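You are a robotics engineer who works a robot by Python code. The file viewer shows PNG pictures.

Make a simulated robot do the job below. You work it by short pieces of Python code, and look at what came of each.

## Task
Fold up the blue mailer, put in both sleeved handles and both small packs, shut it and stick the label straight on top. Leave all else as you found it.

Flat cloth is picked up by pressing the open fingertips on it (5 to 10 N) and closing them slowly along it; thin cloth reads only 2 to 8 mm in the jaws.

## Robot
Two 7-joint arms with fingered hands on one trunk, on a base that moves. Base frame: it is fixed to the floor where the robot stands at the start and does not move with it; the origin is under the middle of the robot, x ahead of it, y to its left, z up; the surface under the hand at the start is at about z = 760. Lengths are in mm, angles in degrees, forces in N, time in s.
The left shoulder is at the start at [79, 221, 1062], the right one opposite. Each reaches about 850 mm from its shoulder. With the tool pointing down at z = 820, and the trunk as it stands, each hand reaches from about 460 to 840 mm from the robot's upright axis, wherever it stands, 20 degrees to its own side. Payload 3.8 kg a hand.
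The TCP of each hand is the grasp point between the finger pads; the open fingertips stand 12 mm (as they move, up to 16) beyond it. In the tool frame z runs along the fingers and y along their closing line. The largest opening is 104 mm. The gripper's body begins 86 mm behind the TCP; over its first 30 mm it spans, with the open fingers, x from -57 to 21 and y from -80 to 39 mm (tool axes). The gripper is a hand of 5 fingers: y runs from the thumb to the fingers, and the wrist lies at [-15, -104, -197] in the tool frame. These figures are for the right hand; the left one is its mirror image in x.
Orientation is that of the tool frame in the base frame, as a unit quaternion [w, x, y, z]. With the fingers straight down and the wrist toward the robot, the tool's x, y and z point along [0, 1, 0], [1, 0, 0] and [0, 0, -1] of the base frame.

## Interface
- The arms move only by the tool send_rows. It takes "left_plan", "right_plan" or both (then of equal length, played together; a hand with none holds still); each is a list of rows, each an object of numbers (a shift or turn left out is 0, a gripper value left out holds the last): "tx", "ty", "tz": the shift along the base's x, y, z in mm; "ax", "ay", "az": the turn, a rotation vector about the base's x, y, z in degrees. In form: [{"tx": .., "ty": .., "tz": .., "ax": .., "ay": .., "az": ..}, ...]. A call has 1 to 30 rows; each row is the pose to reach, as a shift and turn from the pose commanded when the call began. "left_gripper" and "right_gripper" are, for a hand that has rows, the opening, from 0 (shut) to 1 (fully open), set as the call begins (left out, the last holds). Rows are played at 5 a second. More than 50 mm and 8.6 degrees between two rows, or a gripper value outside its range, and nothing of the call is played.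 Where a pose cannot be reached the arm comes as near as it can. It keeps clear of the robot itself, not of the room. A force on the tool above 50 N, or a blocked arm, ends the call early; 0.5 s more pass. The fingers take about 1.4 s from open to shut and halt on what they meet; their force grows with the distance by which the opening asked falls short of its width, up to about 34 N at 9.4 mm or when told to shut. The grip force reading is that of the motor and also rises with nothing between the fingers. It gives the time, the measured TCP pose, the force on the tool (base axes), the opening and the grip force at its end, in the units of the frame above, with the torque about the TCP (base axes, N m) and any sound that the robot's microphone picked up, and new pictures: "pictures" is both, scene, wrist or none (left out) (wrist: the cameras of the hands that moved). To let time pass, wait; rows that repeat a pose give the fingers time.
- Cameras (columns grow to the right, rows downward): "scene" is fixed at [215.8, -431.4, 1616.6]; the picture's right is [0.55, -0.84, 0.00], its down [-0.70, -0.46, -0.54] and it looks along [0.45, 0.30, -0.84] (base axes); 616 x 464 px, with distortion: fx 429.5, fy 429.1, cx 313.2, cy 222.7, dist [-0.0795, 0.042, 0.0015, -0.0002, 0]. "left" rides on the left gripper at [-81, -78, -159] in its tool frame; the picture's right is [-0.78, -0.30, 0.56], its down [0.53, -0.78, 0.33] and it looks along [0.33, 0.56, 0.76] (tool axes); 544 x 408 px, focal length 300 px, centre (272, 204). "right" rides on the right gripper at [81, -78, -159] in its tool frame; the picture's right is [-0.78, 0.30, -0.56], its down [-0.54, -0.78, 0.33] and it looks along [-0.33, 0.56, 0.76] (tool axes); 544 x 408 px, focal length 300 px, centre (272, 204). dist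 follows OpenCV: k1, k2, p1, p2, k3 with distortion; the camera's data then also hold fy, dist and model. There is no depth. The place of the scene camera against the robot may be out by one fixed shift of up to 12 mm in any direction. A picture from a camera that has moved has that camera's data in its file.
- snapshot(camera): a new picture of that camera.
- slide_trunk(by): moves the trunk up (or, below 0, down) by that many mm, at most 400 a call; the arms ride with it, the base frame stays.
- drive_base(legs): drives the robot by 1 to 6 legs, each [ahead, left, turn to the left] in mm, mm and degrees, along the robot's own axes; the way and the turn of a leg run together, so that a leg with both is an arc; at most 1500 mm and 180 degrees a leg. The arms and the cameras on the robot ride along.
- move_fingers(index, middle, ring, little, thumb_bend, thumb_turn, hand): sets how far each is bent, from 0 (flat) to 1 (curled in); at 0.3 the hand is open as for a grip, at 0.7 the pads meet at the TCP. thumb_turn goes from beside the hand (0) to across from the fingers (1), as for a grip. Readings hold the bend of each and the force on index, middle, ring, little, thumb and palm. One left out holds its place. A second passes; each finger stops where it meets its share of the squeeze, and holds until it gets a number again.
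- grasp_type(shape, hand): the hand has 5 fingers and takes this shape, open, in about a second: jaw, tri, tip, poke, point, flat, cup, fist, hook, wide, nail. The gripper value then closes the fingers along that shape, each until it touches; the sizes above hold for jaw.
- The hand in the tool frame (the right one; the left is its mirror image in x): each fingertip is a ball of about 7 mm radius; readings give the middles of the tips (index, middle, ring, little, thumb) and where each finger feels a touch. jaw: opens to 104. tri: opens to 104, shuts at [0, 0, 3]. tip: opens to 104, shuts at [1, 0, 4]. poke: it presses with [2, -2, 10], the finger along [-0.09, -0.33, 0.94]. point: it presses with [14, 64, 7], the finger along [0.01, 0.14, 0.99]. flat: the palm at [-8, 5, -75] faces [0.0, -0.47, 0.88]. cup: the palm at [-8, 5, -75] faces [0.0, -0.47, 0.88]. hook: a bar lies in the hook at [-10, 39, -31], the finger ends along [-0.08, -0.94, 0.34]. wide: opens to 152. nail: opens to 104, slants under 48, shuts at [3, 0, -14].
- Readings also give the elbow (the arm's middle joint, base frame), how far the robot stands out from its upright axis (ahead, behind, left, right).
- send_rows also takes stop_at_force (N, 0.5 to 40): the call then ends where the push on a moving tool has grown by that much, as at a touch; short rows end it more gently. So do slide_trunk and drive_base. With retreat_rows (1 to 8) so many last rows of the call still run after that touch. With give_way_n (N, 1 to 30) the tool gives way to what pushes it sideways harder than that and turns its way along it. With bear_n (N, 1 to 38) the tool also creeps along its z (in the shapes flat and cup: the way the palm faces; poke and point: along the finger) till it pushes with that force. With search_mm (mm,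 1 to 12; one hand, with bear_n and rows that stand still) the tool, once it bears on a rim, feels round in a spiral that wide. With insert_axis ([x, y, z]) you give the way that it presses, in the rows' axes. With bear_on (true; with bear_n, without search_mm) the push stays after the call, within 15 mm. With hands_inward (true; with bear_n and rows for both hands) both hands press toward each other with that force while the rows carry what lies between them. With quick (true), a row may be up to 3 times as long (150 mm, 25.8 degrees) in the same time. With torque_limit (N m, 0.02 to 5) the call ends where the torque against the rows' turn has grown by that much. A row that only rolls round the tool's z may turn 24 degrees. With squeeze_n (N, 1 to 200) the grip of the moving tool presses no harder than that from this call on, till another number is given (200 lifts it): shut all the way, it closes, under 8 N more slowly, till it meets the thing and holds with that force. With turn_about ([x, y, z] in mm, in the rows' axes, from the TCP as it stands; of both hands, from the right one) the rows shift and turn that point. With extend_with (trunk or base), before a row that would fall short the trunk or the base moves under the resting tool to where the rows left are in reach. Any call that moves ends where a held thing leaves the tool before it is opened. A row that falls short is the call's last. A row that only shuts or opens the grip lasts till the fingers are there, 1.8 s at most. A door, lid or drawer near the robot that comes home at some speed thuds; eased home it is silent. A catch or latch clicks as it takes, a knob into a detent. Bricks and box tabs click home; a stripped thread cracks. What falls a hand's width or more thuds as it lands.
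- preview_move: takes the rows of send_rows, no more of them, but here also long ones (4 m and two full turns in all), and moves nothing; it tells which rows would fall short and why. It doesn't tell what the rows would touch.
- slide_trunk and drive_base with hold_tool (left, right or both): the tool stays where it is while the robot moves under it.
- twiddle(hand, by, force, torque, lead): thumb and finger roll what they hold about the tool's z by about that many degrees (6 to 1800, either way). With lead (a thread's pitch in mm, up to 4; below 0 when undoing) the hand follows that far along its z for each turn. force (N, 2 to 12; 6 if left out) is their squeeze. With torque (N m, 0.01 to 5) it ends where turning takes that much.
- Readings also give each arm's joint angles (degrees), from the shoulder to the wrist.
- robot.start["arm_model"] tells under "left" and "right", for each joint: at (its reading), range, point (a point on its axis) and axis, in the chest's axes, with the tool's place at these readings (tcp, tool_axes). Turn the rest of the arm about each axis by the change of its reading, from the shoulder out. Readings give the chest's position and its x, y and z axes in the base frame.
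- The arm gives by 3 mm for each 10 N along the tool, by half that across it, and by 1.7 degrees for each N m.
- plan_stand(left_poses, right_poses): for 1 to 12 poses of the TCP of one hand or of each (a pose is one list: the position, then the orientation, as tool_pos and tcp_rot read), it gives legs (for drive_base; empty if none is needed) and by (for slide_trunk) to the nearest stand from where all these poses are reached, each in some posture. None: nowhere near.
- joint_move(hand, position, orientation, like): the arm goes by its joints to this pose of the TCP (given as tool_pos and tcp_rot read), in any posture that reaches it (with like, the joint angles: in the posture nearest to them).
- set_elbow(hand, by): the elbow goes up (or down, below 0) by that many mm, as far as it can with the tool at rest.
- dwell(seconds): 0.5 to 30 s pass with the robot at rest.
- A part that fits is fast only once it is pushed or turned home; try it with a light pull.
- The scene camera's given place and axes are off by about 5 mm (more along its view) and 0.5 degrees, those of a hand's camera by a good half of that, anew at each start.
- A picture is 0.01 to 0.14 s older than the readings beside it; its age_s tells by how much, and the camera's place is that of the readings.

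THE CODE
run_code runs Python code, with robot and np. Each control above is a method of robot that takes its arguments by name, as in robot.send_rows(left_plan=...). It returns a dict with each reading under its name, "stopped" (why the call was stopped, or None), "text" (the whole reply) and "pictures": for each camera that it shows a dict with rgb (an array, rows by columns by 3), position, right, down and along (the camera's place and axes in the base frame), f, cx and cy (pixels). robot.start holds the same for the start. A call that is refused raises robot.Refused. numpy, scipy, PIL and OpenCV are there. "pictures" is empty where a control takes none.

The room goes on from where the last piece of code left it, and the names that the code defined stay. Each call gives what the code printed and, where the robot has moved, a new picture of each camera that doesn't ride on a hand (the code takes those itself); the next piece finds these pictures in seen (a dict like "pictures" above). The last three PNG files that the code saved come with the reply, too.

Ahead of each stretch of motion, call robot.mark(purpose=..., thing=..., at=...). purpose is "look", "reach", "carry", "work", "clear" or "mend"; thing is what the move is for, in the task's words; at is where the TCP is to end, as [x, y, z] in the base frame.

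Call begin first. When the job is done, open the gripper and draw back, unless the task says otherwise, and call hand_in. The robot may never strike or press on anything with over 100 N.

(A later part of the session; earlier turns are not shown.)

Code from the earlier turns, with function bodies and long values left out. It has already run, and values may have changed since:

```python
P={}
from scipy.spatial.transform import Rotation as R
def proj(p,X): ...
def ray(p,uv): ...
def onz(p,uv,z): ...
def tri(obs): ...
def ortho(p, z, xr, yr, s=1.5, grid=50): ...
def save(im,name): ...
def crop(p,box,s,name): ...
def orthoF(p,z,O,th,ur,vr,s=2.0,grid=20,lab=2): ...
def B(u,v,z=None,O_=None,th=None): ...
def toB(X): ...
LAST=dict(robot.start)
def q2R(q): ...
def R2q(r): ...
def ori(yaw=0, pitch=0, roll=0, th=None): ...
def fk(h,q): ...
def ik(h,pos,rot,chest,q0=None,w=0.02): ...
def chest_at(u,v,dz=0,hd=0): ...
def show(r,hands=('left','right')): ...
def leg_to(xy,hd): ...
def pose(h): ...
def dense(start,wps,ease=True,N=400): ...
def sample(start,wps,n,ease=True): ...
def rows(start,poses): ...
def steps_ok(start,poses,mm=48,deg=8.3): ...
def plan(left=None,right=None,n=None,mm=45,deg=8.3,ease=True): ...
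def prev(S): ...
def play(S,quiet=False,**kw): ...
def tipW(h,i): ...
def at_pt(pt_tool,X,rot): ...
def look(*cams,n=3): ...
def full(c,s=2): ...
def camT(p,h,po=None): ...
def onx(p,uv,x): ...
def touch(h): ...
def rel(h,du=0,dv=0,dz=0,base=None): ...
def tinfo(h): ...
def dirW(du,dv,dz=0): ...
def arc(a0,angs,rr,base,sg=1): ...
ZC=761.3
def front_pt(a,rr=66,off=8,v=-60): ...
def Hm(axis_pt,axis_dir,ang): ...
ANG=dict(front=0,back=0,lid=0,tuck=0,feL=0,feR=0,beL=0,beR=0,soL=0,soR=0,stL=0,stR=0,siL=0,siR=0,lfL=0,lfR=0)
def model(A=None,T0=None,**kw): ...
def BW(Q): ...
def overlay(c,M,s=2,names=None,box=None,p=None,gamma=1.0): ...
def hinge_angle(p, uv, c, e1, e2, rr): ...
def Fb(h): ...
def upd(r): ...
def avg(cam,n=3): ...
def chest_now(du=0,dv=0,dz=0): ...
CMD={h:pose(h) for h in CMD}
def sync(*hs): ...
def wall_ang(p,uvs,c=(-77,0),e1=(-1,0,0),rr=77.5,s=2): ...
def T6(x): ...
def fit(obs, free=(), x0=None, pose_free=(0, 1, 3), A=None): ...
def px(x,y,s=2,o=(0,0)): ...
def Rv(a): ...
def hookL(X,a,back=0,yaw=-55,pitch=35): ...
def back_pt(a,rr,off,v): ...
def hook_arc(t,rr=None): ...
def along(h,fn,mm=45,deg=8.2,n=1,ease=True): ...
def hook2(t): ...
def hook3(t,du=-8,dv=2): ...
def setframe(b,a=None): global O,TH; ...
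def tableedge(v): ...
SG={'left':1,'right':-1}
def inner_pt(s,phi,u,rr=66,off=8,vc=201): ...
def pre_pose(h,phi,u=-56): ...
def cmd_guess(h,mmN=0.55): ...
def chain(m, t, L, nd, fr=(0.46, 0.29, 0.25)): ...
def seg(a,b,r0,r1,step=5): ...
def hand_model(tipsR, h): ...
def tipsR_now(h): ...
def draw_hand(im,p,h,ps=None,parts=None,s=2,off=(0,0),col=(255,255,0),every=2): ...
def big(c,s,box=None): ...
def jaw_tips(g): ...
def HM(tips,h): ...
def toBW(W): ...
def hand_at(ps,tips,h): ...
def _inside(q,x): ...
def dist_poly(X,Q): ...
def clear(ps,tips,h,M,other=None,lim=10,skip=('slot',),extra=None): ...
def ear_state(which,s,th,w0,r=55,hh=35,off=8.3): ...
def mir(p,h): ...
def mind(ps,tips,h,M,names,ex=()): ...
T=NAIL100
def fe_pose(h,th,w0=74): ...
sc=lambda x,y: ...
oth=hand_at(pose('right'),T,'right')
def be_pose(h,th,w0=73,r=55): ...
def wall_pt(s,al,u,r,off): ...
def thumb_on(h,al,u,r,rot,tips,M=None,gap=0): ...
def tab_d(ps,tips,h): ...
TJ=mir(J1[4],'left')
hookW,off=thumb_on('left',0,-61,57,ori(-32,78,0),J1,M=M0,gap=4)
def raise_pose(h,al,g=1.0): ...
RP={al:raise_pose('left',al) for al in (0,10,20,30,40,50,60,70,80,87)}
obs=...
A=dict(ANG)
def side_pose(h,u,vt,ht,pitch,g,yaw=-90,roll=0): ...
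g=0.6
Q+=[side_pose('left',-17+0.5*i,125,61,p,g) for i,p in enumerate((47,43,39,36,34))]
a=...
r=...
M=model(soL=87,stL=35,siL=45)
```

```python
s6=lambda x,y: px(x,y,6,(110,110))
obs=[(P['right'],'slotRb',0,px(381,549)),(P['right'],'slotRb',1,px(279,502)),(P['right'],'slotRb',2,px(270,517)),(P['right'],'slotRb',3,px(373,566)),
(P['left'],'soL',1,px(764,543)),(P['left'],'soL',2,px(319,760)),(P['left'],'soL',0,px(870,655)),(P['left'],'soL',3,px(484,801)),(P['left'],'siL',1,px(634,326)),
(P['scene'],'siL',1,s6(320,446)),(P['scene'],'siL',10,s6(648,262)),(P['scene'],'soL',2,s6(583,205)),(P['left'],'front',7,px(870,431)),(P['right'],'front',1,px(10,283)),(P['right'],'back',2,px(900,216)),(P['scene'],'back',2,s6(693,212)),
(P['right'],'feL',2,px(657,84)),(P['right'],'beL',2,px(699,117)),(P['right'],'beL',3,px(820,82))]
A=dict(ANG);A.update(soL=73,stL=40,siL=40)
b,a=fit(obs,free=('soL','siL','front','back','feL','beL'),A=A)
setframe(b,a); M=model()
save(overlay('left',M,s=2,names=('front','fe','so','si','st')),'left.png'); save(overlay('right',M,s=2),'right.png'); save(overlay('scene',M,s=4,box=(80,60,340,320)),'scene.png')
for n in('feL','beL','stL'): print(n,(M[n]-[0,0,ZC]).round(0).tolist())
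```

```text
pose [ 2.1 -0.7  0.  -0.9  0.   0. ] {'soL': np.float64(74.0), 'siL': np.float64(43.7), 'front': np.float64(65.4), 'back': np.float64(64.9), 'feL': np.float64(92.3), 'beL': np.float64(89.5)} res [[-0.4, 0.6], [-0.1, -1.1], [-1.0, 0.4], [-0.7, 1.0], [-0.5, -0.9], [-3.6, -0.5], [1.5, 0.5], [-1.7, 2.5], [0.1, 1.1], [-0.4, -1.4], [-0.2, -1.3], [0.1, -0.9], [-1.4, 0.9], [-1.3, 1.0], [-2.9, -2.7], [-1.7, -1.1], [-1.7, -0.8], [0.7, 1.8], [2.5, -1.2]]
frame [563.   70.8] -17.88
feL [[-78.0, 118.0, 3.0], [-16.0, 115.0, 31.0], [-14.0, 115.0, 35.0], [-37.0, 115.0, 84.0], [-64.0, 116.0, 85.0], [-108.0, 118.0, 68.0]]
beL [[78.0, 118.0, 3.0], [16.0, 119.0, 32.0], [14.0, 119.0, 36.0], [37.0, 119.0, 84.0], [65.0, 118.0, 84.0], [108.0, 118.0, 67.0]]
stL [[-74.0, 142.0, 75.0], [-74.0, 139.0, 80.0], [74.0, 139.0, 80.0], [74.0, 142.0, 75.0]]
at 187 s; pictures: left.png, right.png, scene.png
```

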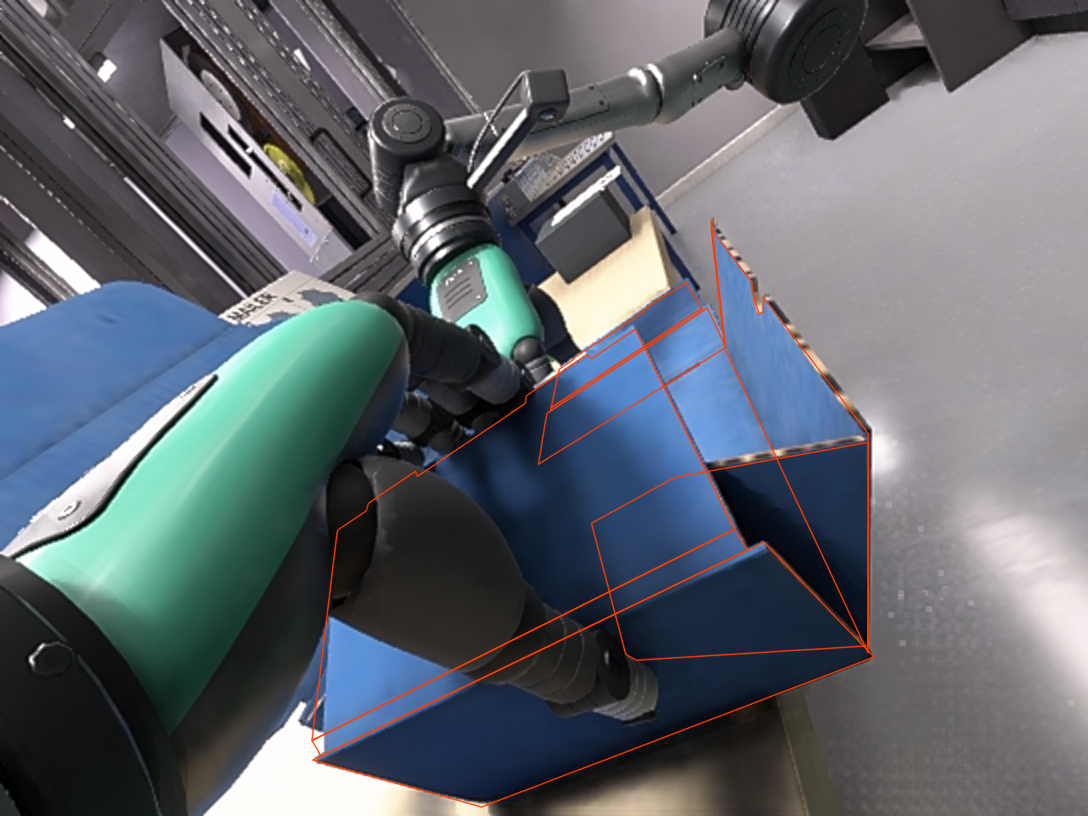

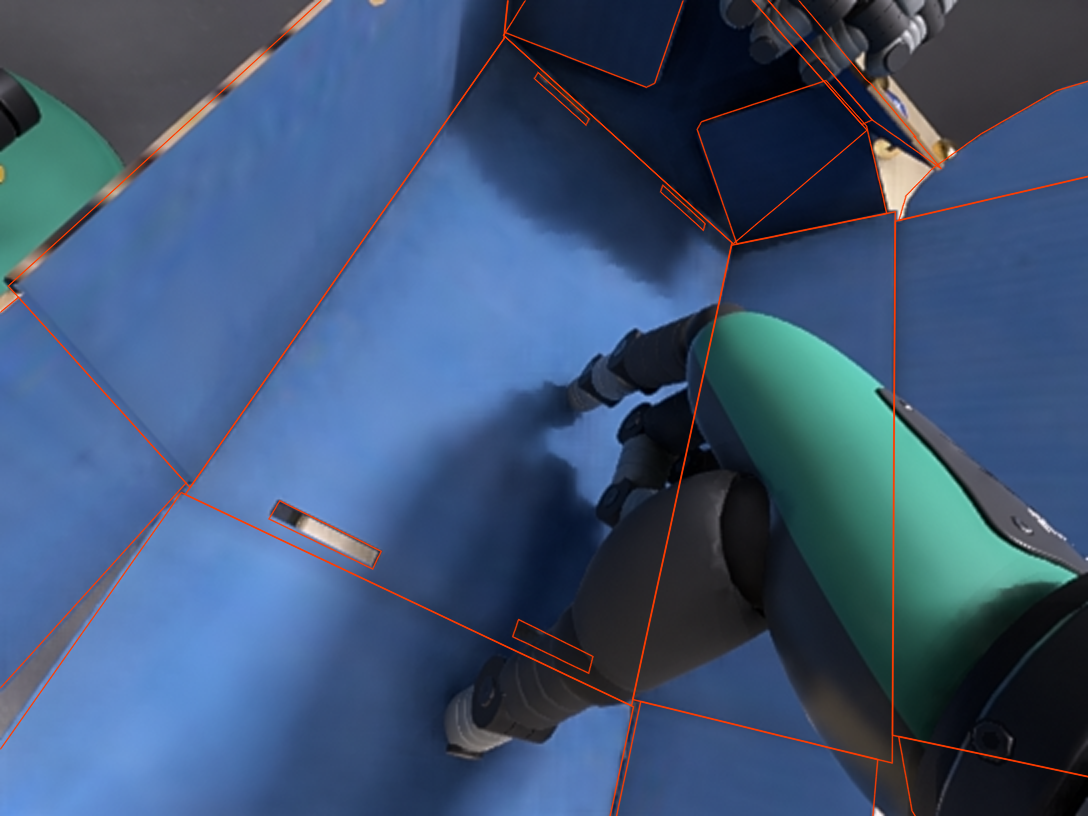

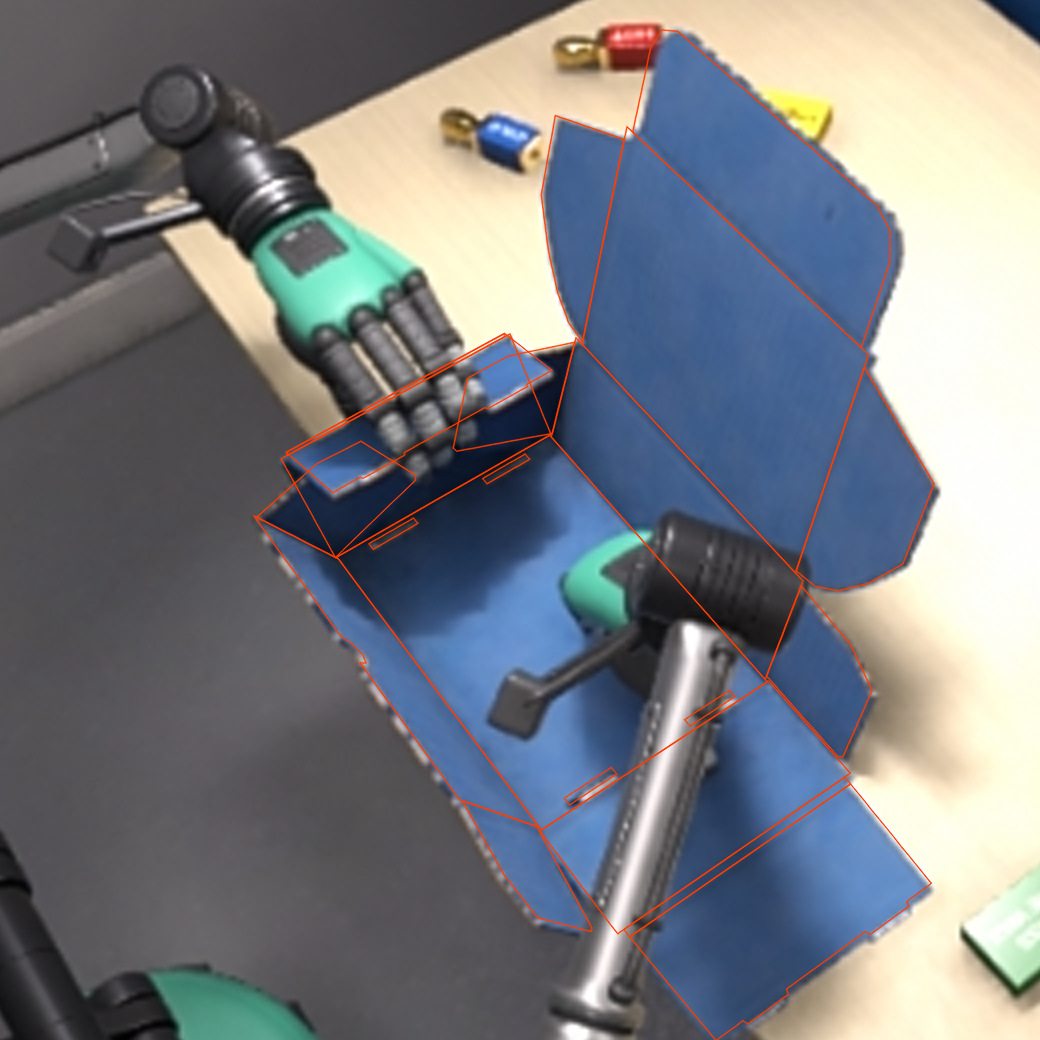

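```python
def rot_about(ps,pt,axis,deg):
    Rr=R.from_rotvec(np.radians(deg)*np.array(axis)/np.linalg.norm(axis)); return (pt+Rr.apply(ps[0]-pt),Rr*ps[1])
UAX=dirW(1,0,0)
st=CMD['left']
Q=[rot_about(st,B(0,120,ZC),UAX,d) for d in (2,5,8,11,13.5,15)]
print([toB(q[0]).round(0) for q in Q])
r=prev({'left':Q})
if 'every row' in r['text']:
    r=play({'left':Q},squeeze_n=14); tinfo('left'); print(LAST['left_bend'],LAST['left_fingertips'])
look('scene','left','right')
M=model(soL=89)
save(overlay('scene',M,s=4,box=(80,60,340,320),names=('front','back')),'scene.png'); full('left'); save(overlay('right',M,s=2),'right.png')
```

```text
[array([-19.,  91., 845.]), array([-19.,  87., 844.]), array([-19.,  83., 842.]), array([-19.,  79., 840.]), array([-19.,  75., 838.]), array([-19.,  73., 837.])]
preview 6 rows: every row is in reach
left fingertips at the last pose, as now bent (base frame): [[551.0, 111.0, 845.0], [566.0, 109.0, 845.0], [582.0, 101.0, 851.0], [597.0, 99.0, 864.0], [582.0, 196.0, 816.0]]
t 191.1 stopped None {}
  left box [-18.3  77.4 836. ] F(box) [2.2 3.4 0.7] T [0.12, 0.09, 0.18] w 85.8 ff [8.2, 0.8, 3.8, 0.2, 12.2, 0.0] elb [-259.4  427.5  900.5]
  right box [ 16.1 -86.  773.1] F(box) [ 1.8 -1.5 27.2] T [1.55, -0.47, -0.13] w 91.2 ff [26.5, 0.0, 0.1, 0.1, 0.0, 0.1] elb [-239.8 -343.5  875.3]
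  >> left joints allow a turn about the tool's z of: [140.0, -190.0]
    left index tip [-23.6  34.1 845.4] tool [-6.2 43.9  5. ] touch (array([-28.2,  37.7, 857.8]), 'rel', array([-4.6,  3.6, 12.4]))
    left middle tip [ -7.   37.2 845.6] tool [10.5 41.3  4. ] touch (array([ -7. ,  40.6, 853.7]), 'rel', array([-0. ,  3.4,  8.1]))
    left ring tip [ 11.   35.8 849.4] tool [28.5 44.2  1. ] touch (array([ 10.6,  40.5, 854.7]), 'rel', array([-0.4,  4.6,  5.3]))
    left thumb tip [-18.6 127.9 815.4] tool [  0.8 -54.5   3.2] touch (array([-19.3, 121.7, 837.5]), 'rel', array([-0.7, -6.2, 22.1]))
[0.41, 0.44, 0.42, 0.43, 0.32, 0.99] [[-6.2, 43.9, 5.0], [10.5, 41.3, 4.0], [28.5, 44.2, 1.0], [41.0, 45.4, -13.4], [0.8, -54.5, 3.2]]
at 192 s; pictures: scene, scene.png, left.png, right.png
```

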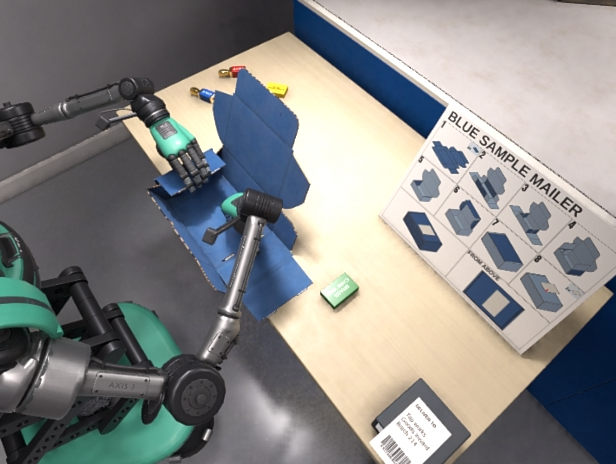

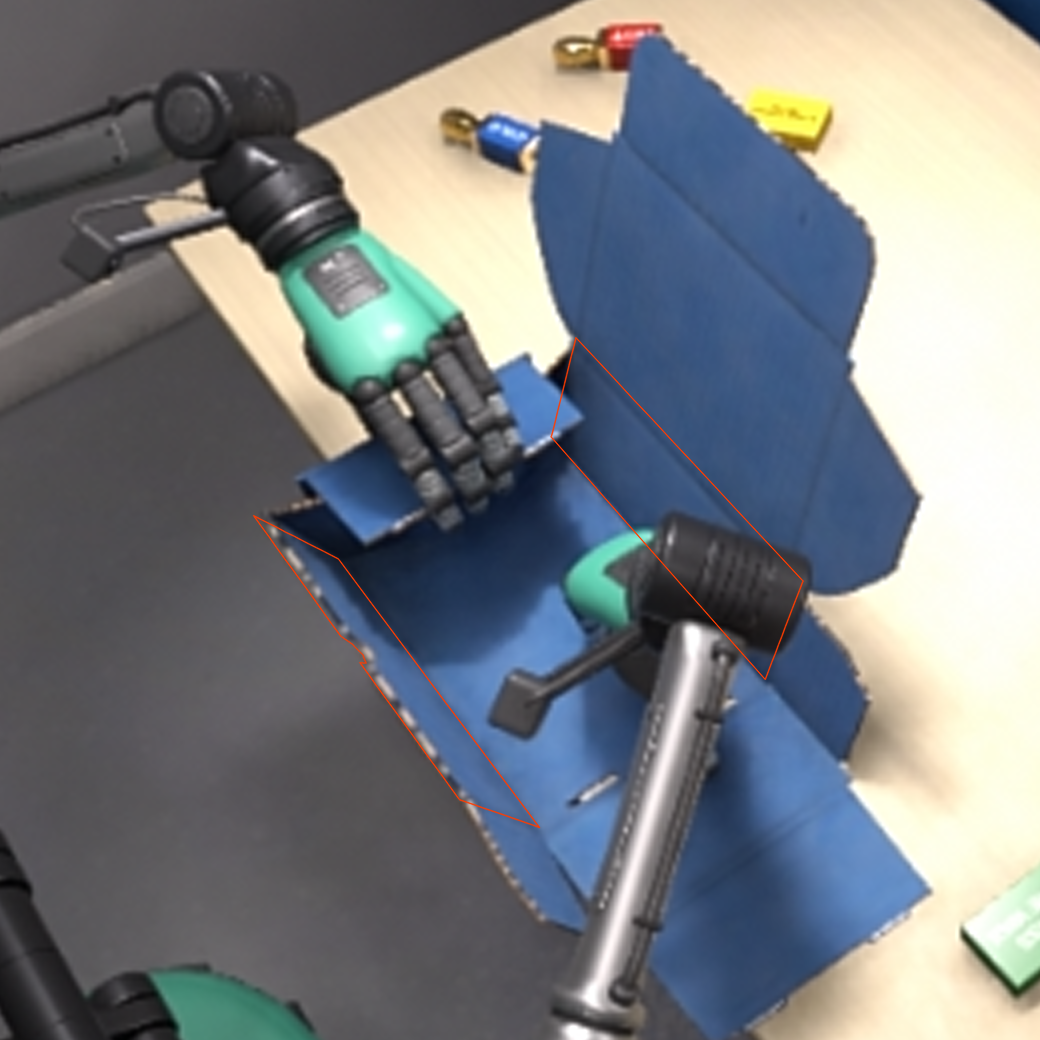

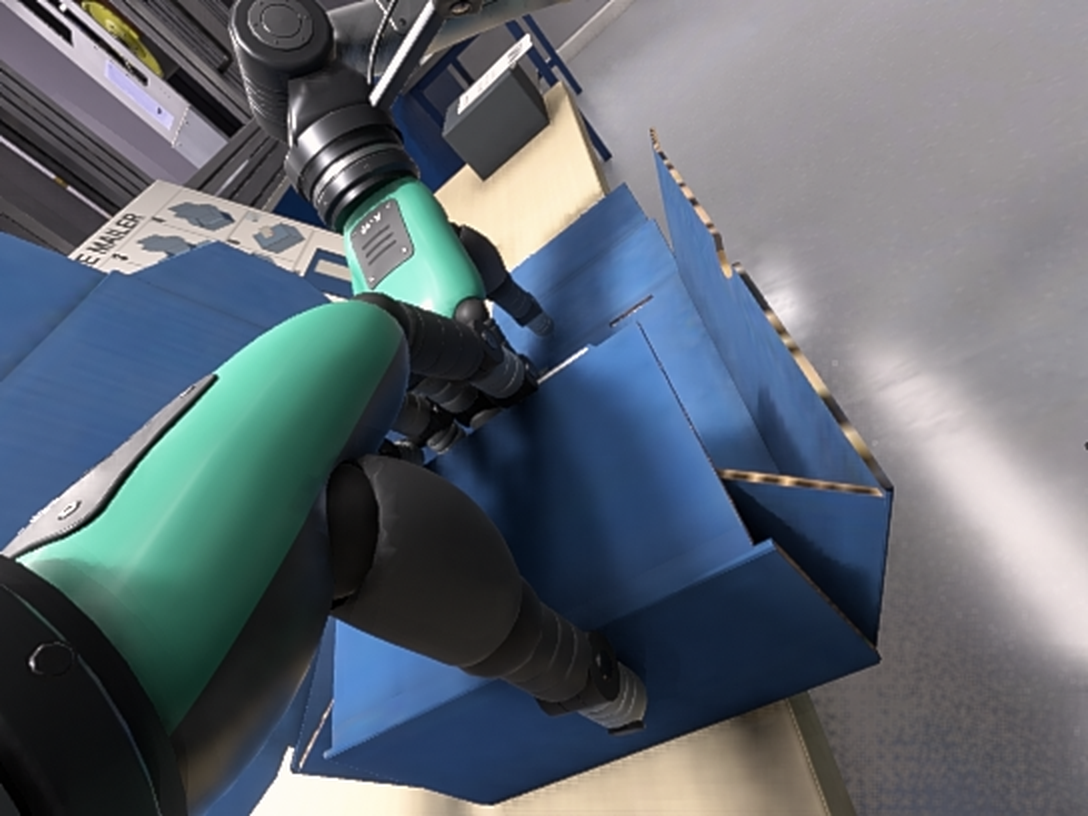

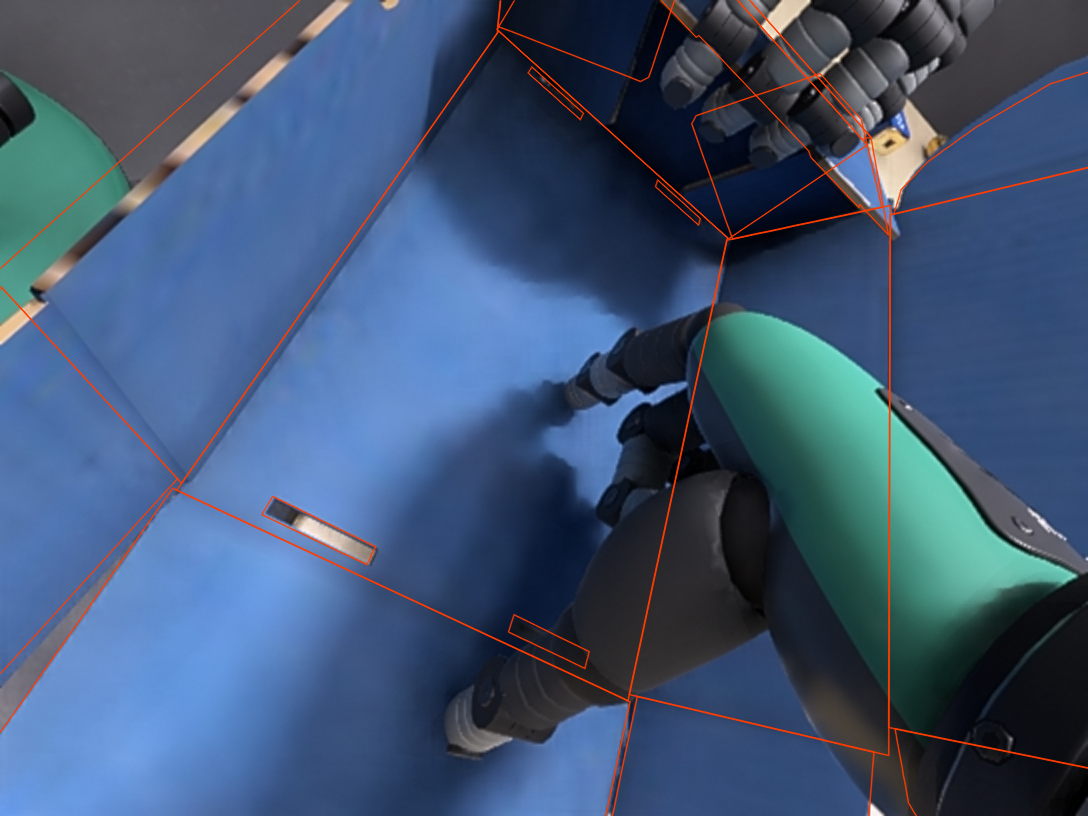

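```python
obs=[(P['right'],'slotRb',0,px(377,546)),(P['right'],'slotRb',1,px(274,498)),(P['right'],'slotRb',2,px(265,513)),(P['right'],'slotRb',3,px(369,563)),
(P['left'],'soL',1,px(772,540)),(P['left'],'soL',2,px(326,755)),(P['left'],'soL',0,px(879,660)),(P['left'],'soL',3,px(487,803)),(P['left'],'siL',1,px(637,321)),(P['left'],'siL',0,px(754,541)),
(P['scene'],'siL',1,sc(364,545)),(P['scene'],'siL',10,sc(583,418)),(P['scene'],'soL',2,sc(528,354)),(P['left'],'front',7,px(891,488)),(P['right'],'front',1,px(37,291)),(P['scene'],'lfR',5,sc(920,497)),(P['right'],'siL',10,px(897,236)),
(P['right'],'feL',2,px(614,120)),(P['right'],'beL',2,px(685,188)),(P['left'],'feL',5,px(882,492))]
A=dict(ANG);A.update(soL=89,feL=115,beL=115)
b,a=fit(obs,free=('soL','stL','siL','front','back','feL','beL'),A=A)
setframe(b,a); M=model()
save(overlay('left',M,s=2,names=('front','fe','so','si','st')),'left.png'); save(overlay('right',M,s=2),'right.png')
for n in('feL','beL','stL','siL'): print(n,(M[n]-[0,0,ZC]).round(1).tolist()[:6])
crop(P['left'],(330,220,460,340),8,'c.png')
```

```text
pose [ 0.8  0.7  0.  -0.   0.   0. ] {'soL': np.float64(89.5), 'stL': np.float64(129.3), 'siL': np.float64(-53.3), 'front': np.float64(69.3), 'back': np.float64(67.6), 'feL': np.float64(118.1), 'beL': np.float64(122.2)} res [[0.4, -0.7], [0.9, -1.8], [-0.1, -0.3], [0.2, -0.3], [-2.1, -1.3], [-1.8, 0.8], [-0.1, -3.3], [1.1, 1.0], [-0.6, 2.7], [-1.0, -2.0], [-0.4, -2.2], [-0.7, -1.5], [-0.5, -1.6], [-3.6, -1.1], [-1.1, -1.4], [-0.1, -2.9], [-1.7, -2.8], [-0.5, -1.0], [-0.9, 0.0], [0.7, 0.5]]
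frame [563.9  71.3] -17.9
feL [[-78.1, 118.0, 2.8], [-21.1, 85.5, 24.3], [-19.7, 84.1, 28.1], [-38.8, 84.1, 78.6], [-63.7, 95.9, 82.0], [-103.5, 118.0, 70.2]]
beL [[78.1, 118.0, 2.8], [24.2, 81.2, 25.0], [23.0, 79.6, 28.8], [43.2, 79.6, 77.8], [67.3, 93.0, 80.8], [105.2, 118.0, 68.4]]
stL [[-74.0, 120.7, 78.5], [-74.0, 116.5, 75.1], [74.0, 116.5, 75.1], [74.0, 120.7, 78.5]]
siL [[-74.0, 116.5, 75.1], [-71.0, 42.9, 94.2], [-54.0, 42.9, 94.2], [-53.0, 40.0, 94.9], [-27.0, 40.0, 94.9], [-26.0, 42.9, 94.2]]
at 192 s; pictures: left.png, right.png, c.png
```

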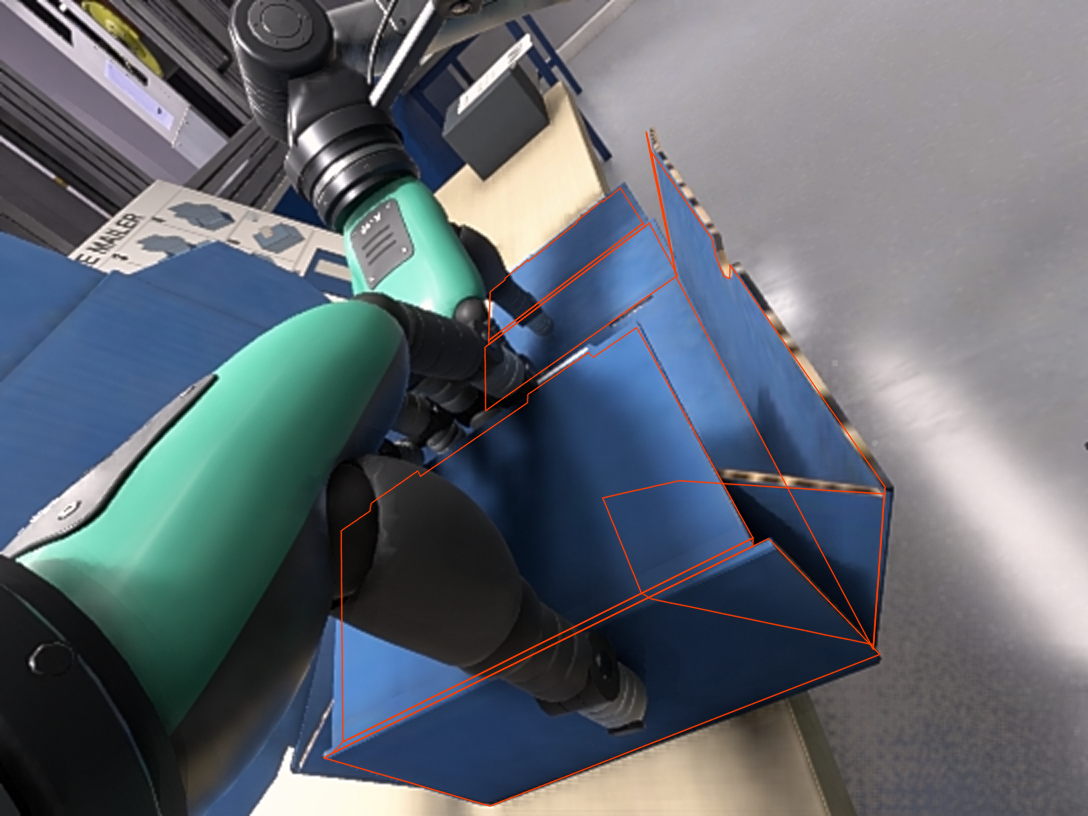

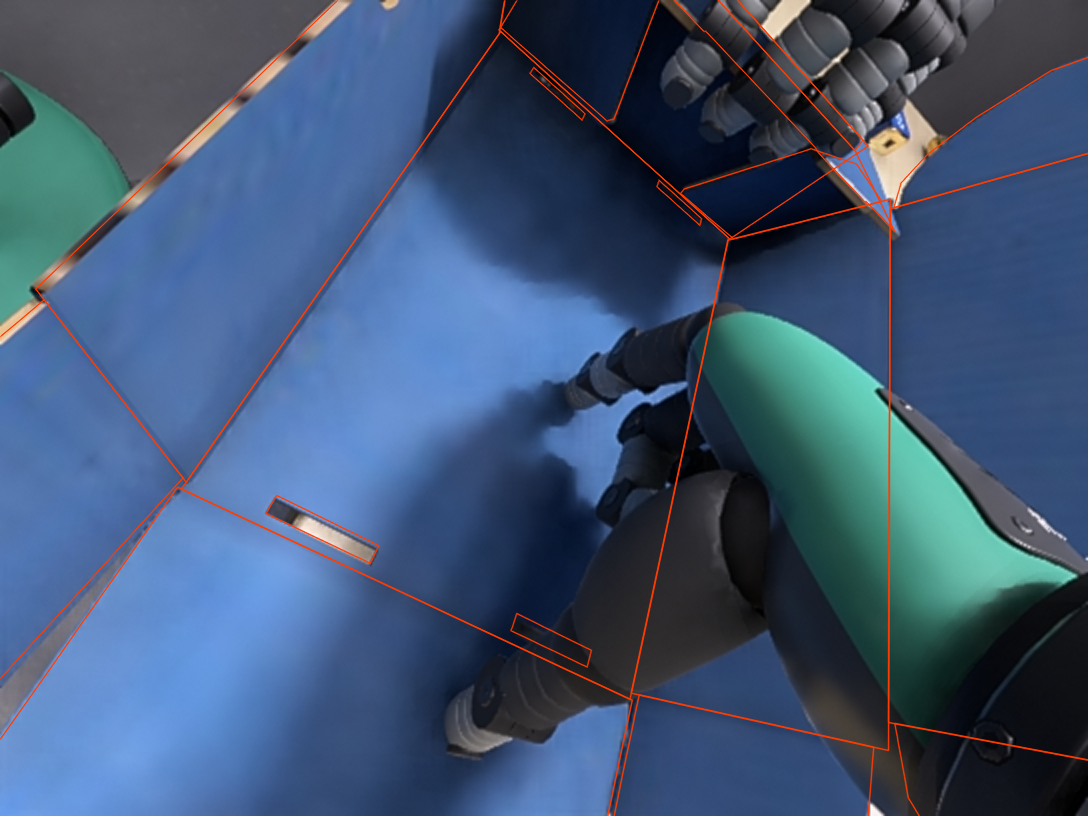

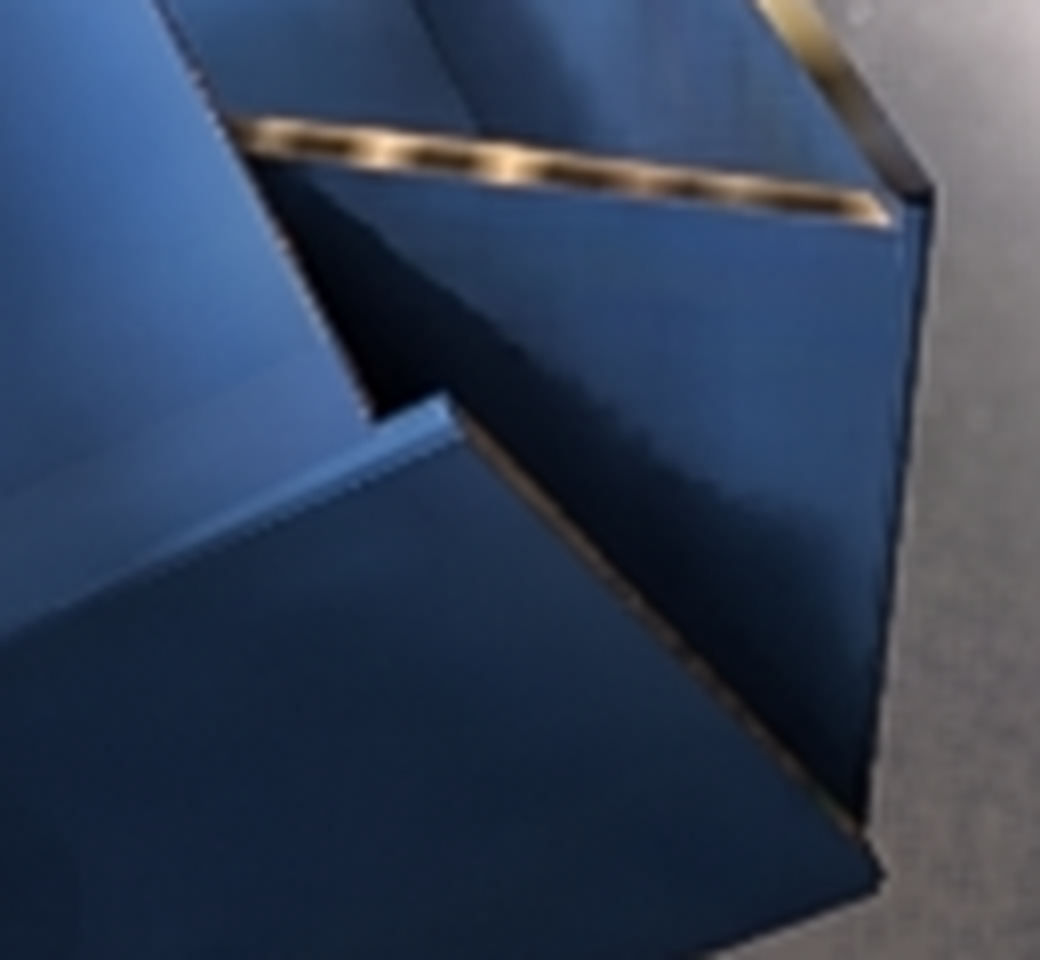

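```python
robot.mark(purpose='work',thing='blue mailer, hold the left side',at=[float(x) for x in CMD['left'][0]])
r=play({'left':[rel('left',dz=-1.5),rel('left',dz=-2.6),rel('left',dz=-2.6)]},squeeze_n=22); tinfo('left')
TI=mir(T[0],'right')
rotF=ori(80,-8,0)
f0=at_pt(TI,(-122,-24,ZC+58),rotF); f1=at_pt(TI,(-86.5,-24,ZC+60),rotF)
cmd_guess('right')
S=plan(right=[rel('right',dz=45),at_pt(TI,(-55,-28,ZC+94),ori(84,-6,0)),at_pt(TI,(-116,-25,ZC+92),rotF),f0,f1],mm=40)
M=model(); A_=hand_at(pose('left'),tipsR_now('left'),'left')
for a in S['right']: print(toB(a[0]+a[1].apply(TI)).round(0),clear(a,T,'right',M,A_,lim=12))
prev(S)
```

```text
t 192.5 stopped None {}
  left box [-18.9  77.5 835.7] F(box) [2.3 3.6 3.5] T [0.21, -0.08, -0.04] w 78.4 ff [10.9, 2.7, 4.1, 2.1, 18.2, 0.0] elb [-260.3  426.7  900.5]
  right box [ 14.8 -86.7 773. ] F(box) [ 1.2 -1.9 25.3] T [1.52, -0.48, -0.09] w 91.3 ff [26.2, 0.0, 0.0, 0.0, 0.0, 0.0] elb [-240.5 -344.2  875.3]
  >> left joints allow a turn about the tool's z of: [140.0, -190.0]
    left index tip [-24.1  37.8 844. ] tool [-5.9 40.2  4.7] touch (array([-25.9,  42.1, 855.2]), 'rel', array([-1.8,  4.4, 11.2]))
    left middle tip [ -6.9  40.6 843.8] tool [11.3 37.7  4.2] touch (array([ -7.2,  41.4, 854.3]), 'rel', array([-0.3,  0.8, 10.5]))
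    left ring tip [  8.9  37.1 849.8] tool [27.1 43.2 -0.2] touch (array([  9.5,  41.2, 855. ]), 'rel', array([0.6, 4.1, 5.2]))
    left little tip [ 23.5  40.9 862. ] tool [ 41.9  43.7 -12.7] touch (array([ 24.9,  40.4, 857. ]), 'rel', array([ 1.3, -0.5, -5. ]))
    left thumb tip [-19.  127.1 815. ] tool [  0.6 -53.6   3.8] touch (array([-20.3, 123. , 816.6]), 'rel', array([-1.2, -4. ,  1.5]))
[ 16. -28. 774.] base:index 5 soR:thumb 10 table:index 6
[ 16. -28. 797.] 
[  8. -28. 820.] 
[-19. -28. 844.] 
[-53. -28. 855.] 
[-89. -27. 854.] 
[-116.  -25.  853.] 
[-122.  -24.  823.] front:index 10
[-112.  -24.  820.] front:index 1
[-86. -24. 821.] front:index 4 feR:thumb -0
preview 10 rows: every row is in reach
right fingertips at the last pose, as now bent (base frame): [[471.0, 71.0, 816.0], [456.0, 23.0, 878.0], [469.0, 14.0, 885.0], [480.0, 8.0, 891.0], [417.0, -30.0, 840.0]]
at 193 s; pictures: scene
```

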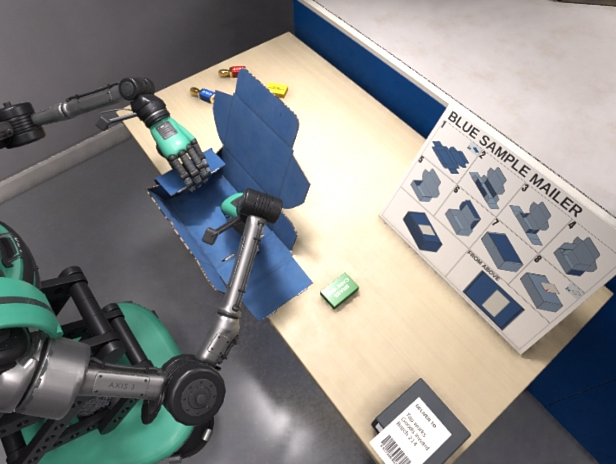

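```python
S=plan(right=[rel('right',dz=45),at_pt(TI,(-55,-28,ZC+96),ori(84,-6,0)),at_pt(TI,(-117,-25,ZC+94),rotF),f0],mm=40)
robot.mark(purpose='reach',thing='blue mailer, front wall',at=[float(x) for x in f0[0]])
r=play(S); tinfo('left'); tinfo('right')
look('scene','left','right')
M=model()
save(overlay('scene',M,s=4,box=(80,60,340,320)),'scene.png'); save(overlay('left',M,s=2,names=('front','fe','so','si','st')),'left.png'); save(overlay('right',M,s=2),'right.png')
```

```text
t 195.2 stopped None {}
  left box [-17.7  75.8 835.7] F(box) [-1.6  2.2  4.8] T [0.09, -0.16, 0.03] w 77.6 ff [11.8, 2.6, 4.1, 4.0, 17.1, 0.1] elb [-260.3  426.7  900.5]
  right box [-133.2  -83.5  828.4] F(box) [-0.6 -0.2  0.9] T [0.01, -0.03, 0.0] w 92.5 ff [0.0, 0.0, 0.0, 0.1, 0.0, 0.1] elb [-282.2 -399.   894. ]
  >> right joints allow a turn about the tool's z of: [30.0, -180.0]
    left index tip [-22.9  35.8 844.9] tool [-5.8 40.7  4. ] touch (array([-25.6,  39. , 855.7]), 'rel', array([-2.7,  3.2, 10.7]))
    left middle tip [ -5.8  38.9 844. ] tool [11.3 37.7  4.2] touch (array([ -5.9,  38.2, 855.3]), 'rel', array([-0.1, -0.7, 11.3]))
    left ring tip [ 11.3  34.9 849.5] tool [28.4 43.5  0.5] touch (array([ 10.8,  39.3, 855. ]), 'rel', array([-0.5,  4.4,  5.5]))
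    left little tip [ 24.4  39.3 862.6] tool [ 41.7  43.7 -13.1] touch (array([ 24.1,  39. , 858.5]), 'rel', array([-0.3, -0.3, -4.1]))
    left thumb tip [-19.4 124.1 816.5] tool [ -1.1 -52.    2.6] touch (array([-20.1, 119.9, 814.9]), 'rel', array([-0.7, -4.3, -1.6]))
    right index tip [-125.   -27.6  814.7] tool [ 1.2 58.   2.3] touch None
    right thumb tip [-143.1 -141.8  839.3] tool [  0.  -60.2   1. ] touch None
at 196 s; pictures: scene, scene.png, left.png, right.png
```

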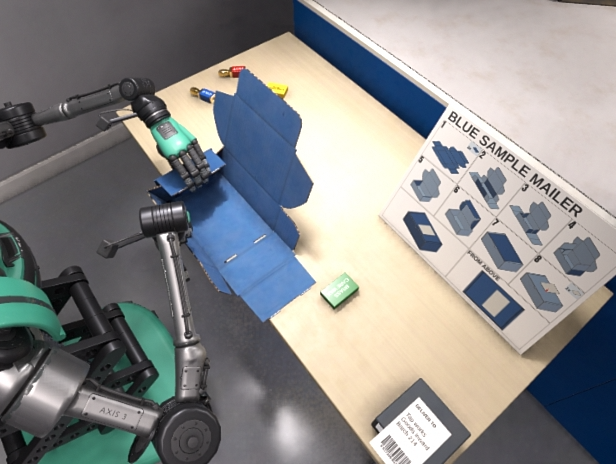

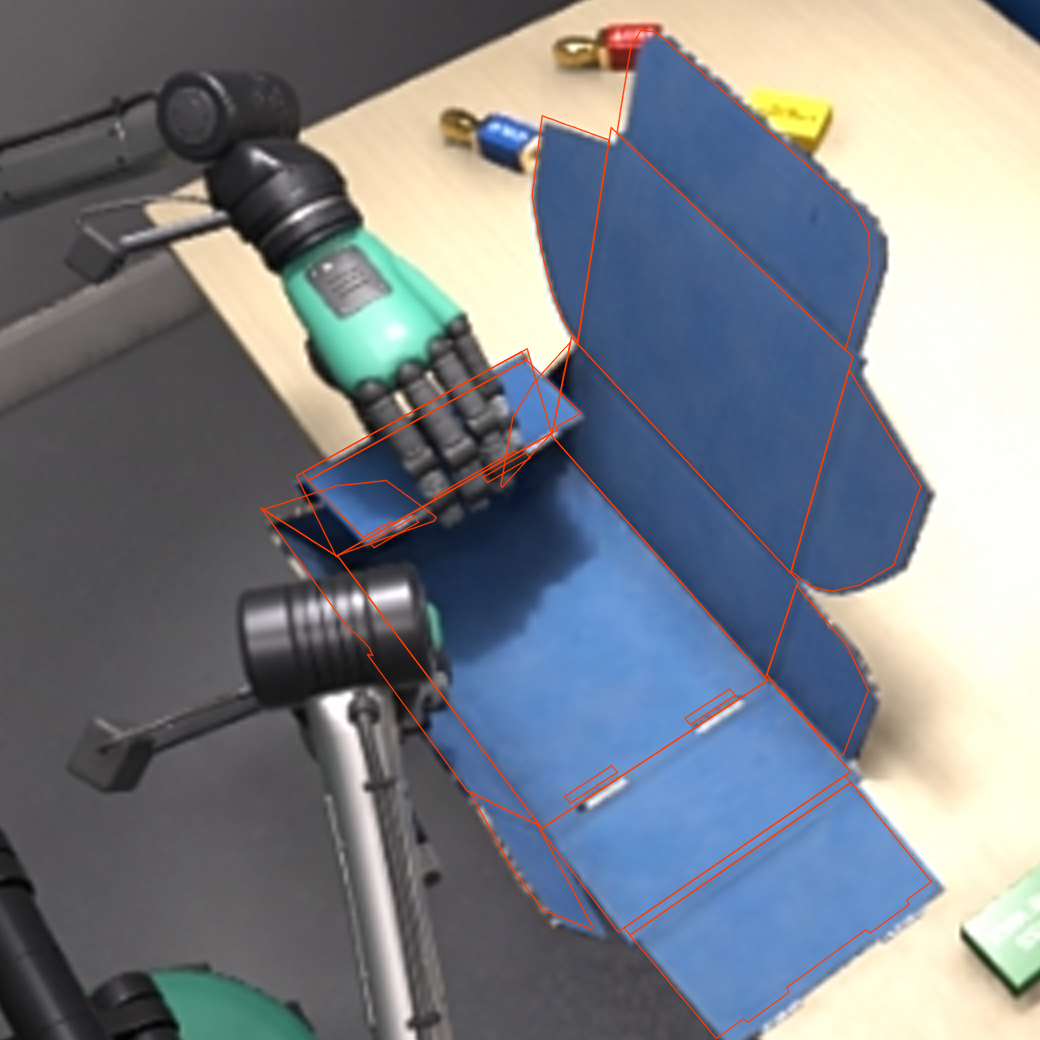

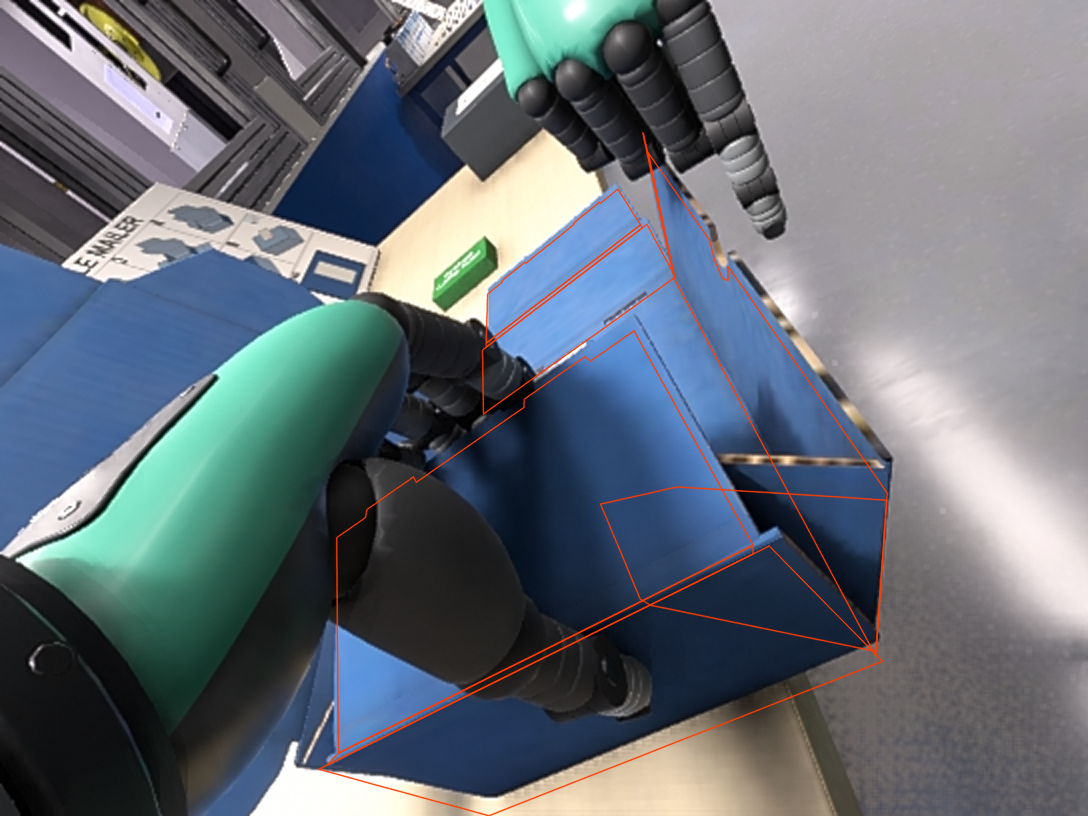

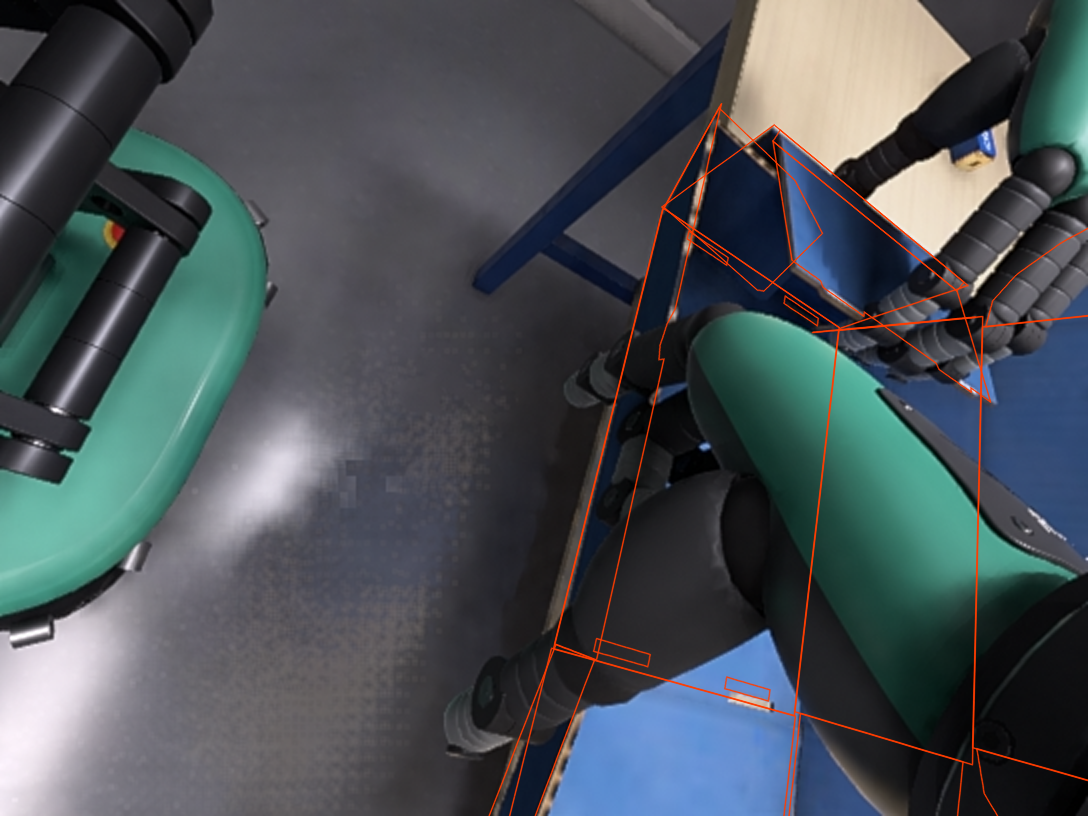

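```python
obs=[(P['left'],'soL',1,px(779,532)),(P['left'],'soL',2,px(327,759)),(P['left'],'soL',0,px(879,639)),(P['left'],'soL',3,px(493,795)),(P['left'],'siL',1,px(638,316)),
(P['scene'],'siL',1,sc(368,546)),(P['scene'],'siL',10,sc(584,416)),(P['scene'],'siR',10,sc(943,888)),(P['scene'],'soR',2,sc(860,776)),(P['left'],'front',7,px(890,458)),(P['scene'],'lfR',5,sc(934,494)),
(P['scene'],'slotRb',0,sc(622,779)),(P['scene'],'slotRa',1,sc(739,699)),(P['right'],'front',7,px(717,122))]
b,a=fit(obs,free=('soL','siL','front','back'))
b[0]-=0; setframe(b,a)
f1=at_pt(TI,(-86.5,-20,ZC+60),ori(82,-8,0))
sync('right')
S=plan(right=[f1],mm=12)
robot.mark(purpose='work',thing='blue mailer, push the front wall upright',at=[float(x) for x in f1[0]])
r=play(S); tinfo('right')
look('scene','left','right')
M=model(front=90,feL=90)
save(overlay('scene',M,s=4,box=(80,60,340,320)),'scene.png'); save(overlay('left',M,s=2,names=('front','fe','so','si','st')),'left.png'); full('right')
```

```text
pose [-2.  -6.7  0.   0.4  0.   0. ] {'soL': np.float64(86.1), 'siL': np.float64(-50.3), 'front': np.float64(68.6), 'back': np.float64(66.2)} res [[-1.4, -1.2], [-0.8, 0.6], [-0.2, -2.9], [0.2, -0.3], [-0.6, 1.9], [-1.8, -1.2], [-1.5, -0.2], [-1.3, 0.2], [-1.1, 0.7], [-2.2, 0.7], [-0.3, -0.9], [-1.6, -1.2], [-1.4, -0.7], [-3.1, -5.7]]
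frame [559.9  65.5] -17.45
t 197.0 stopped None {}
  left box [-14.8  82.4 835.5] F(box) [-0.4  2.4  4.7] T [0.1, -0.06, 0.16] w 77.7 ff [12.0, 2.5, 3.7, 4.0, 16.6, 0.1] elb [-254.8  435.4  900.5]
  right box [-96.3 -77.8 831.8] F(box) [-0.9  0.6  0.6] T [0.02, -0.03, 0.05] w 98.0 ff [0.9, 0.0, 0.0, 0.0, 0.0, 0.0] elb [-274.9 -385.9  891.3]
  >> right joints allow a turn about the tool's z of: [80.0, -170.0]
    right index tip [-89.7 -20.8 820.9] tool [ 1.5 58.3  2.8] touch (array([-84.2, -24. , 837.8]), 'rel', array([ 5.5, -3.3, 16.9]))
    right thumb tip [-104.9 -137.3  838. ] tool [  0.2 -60.4   2.2] touch None
at 197 s; pictures: scene, scene.png, left.png, right.png
```

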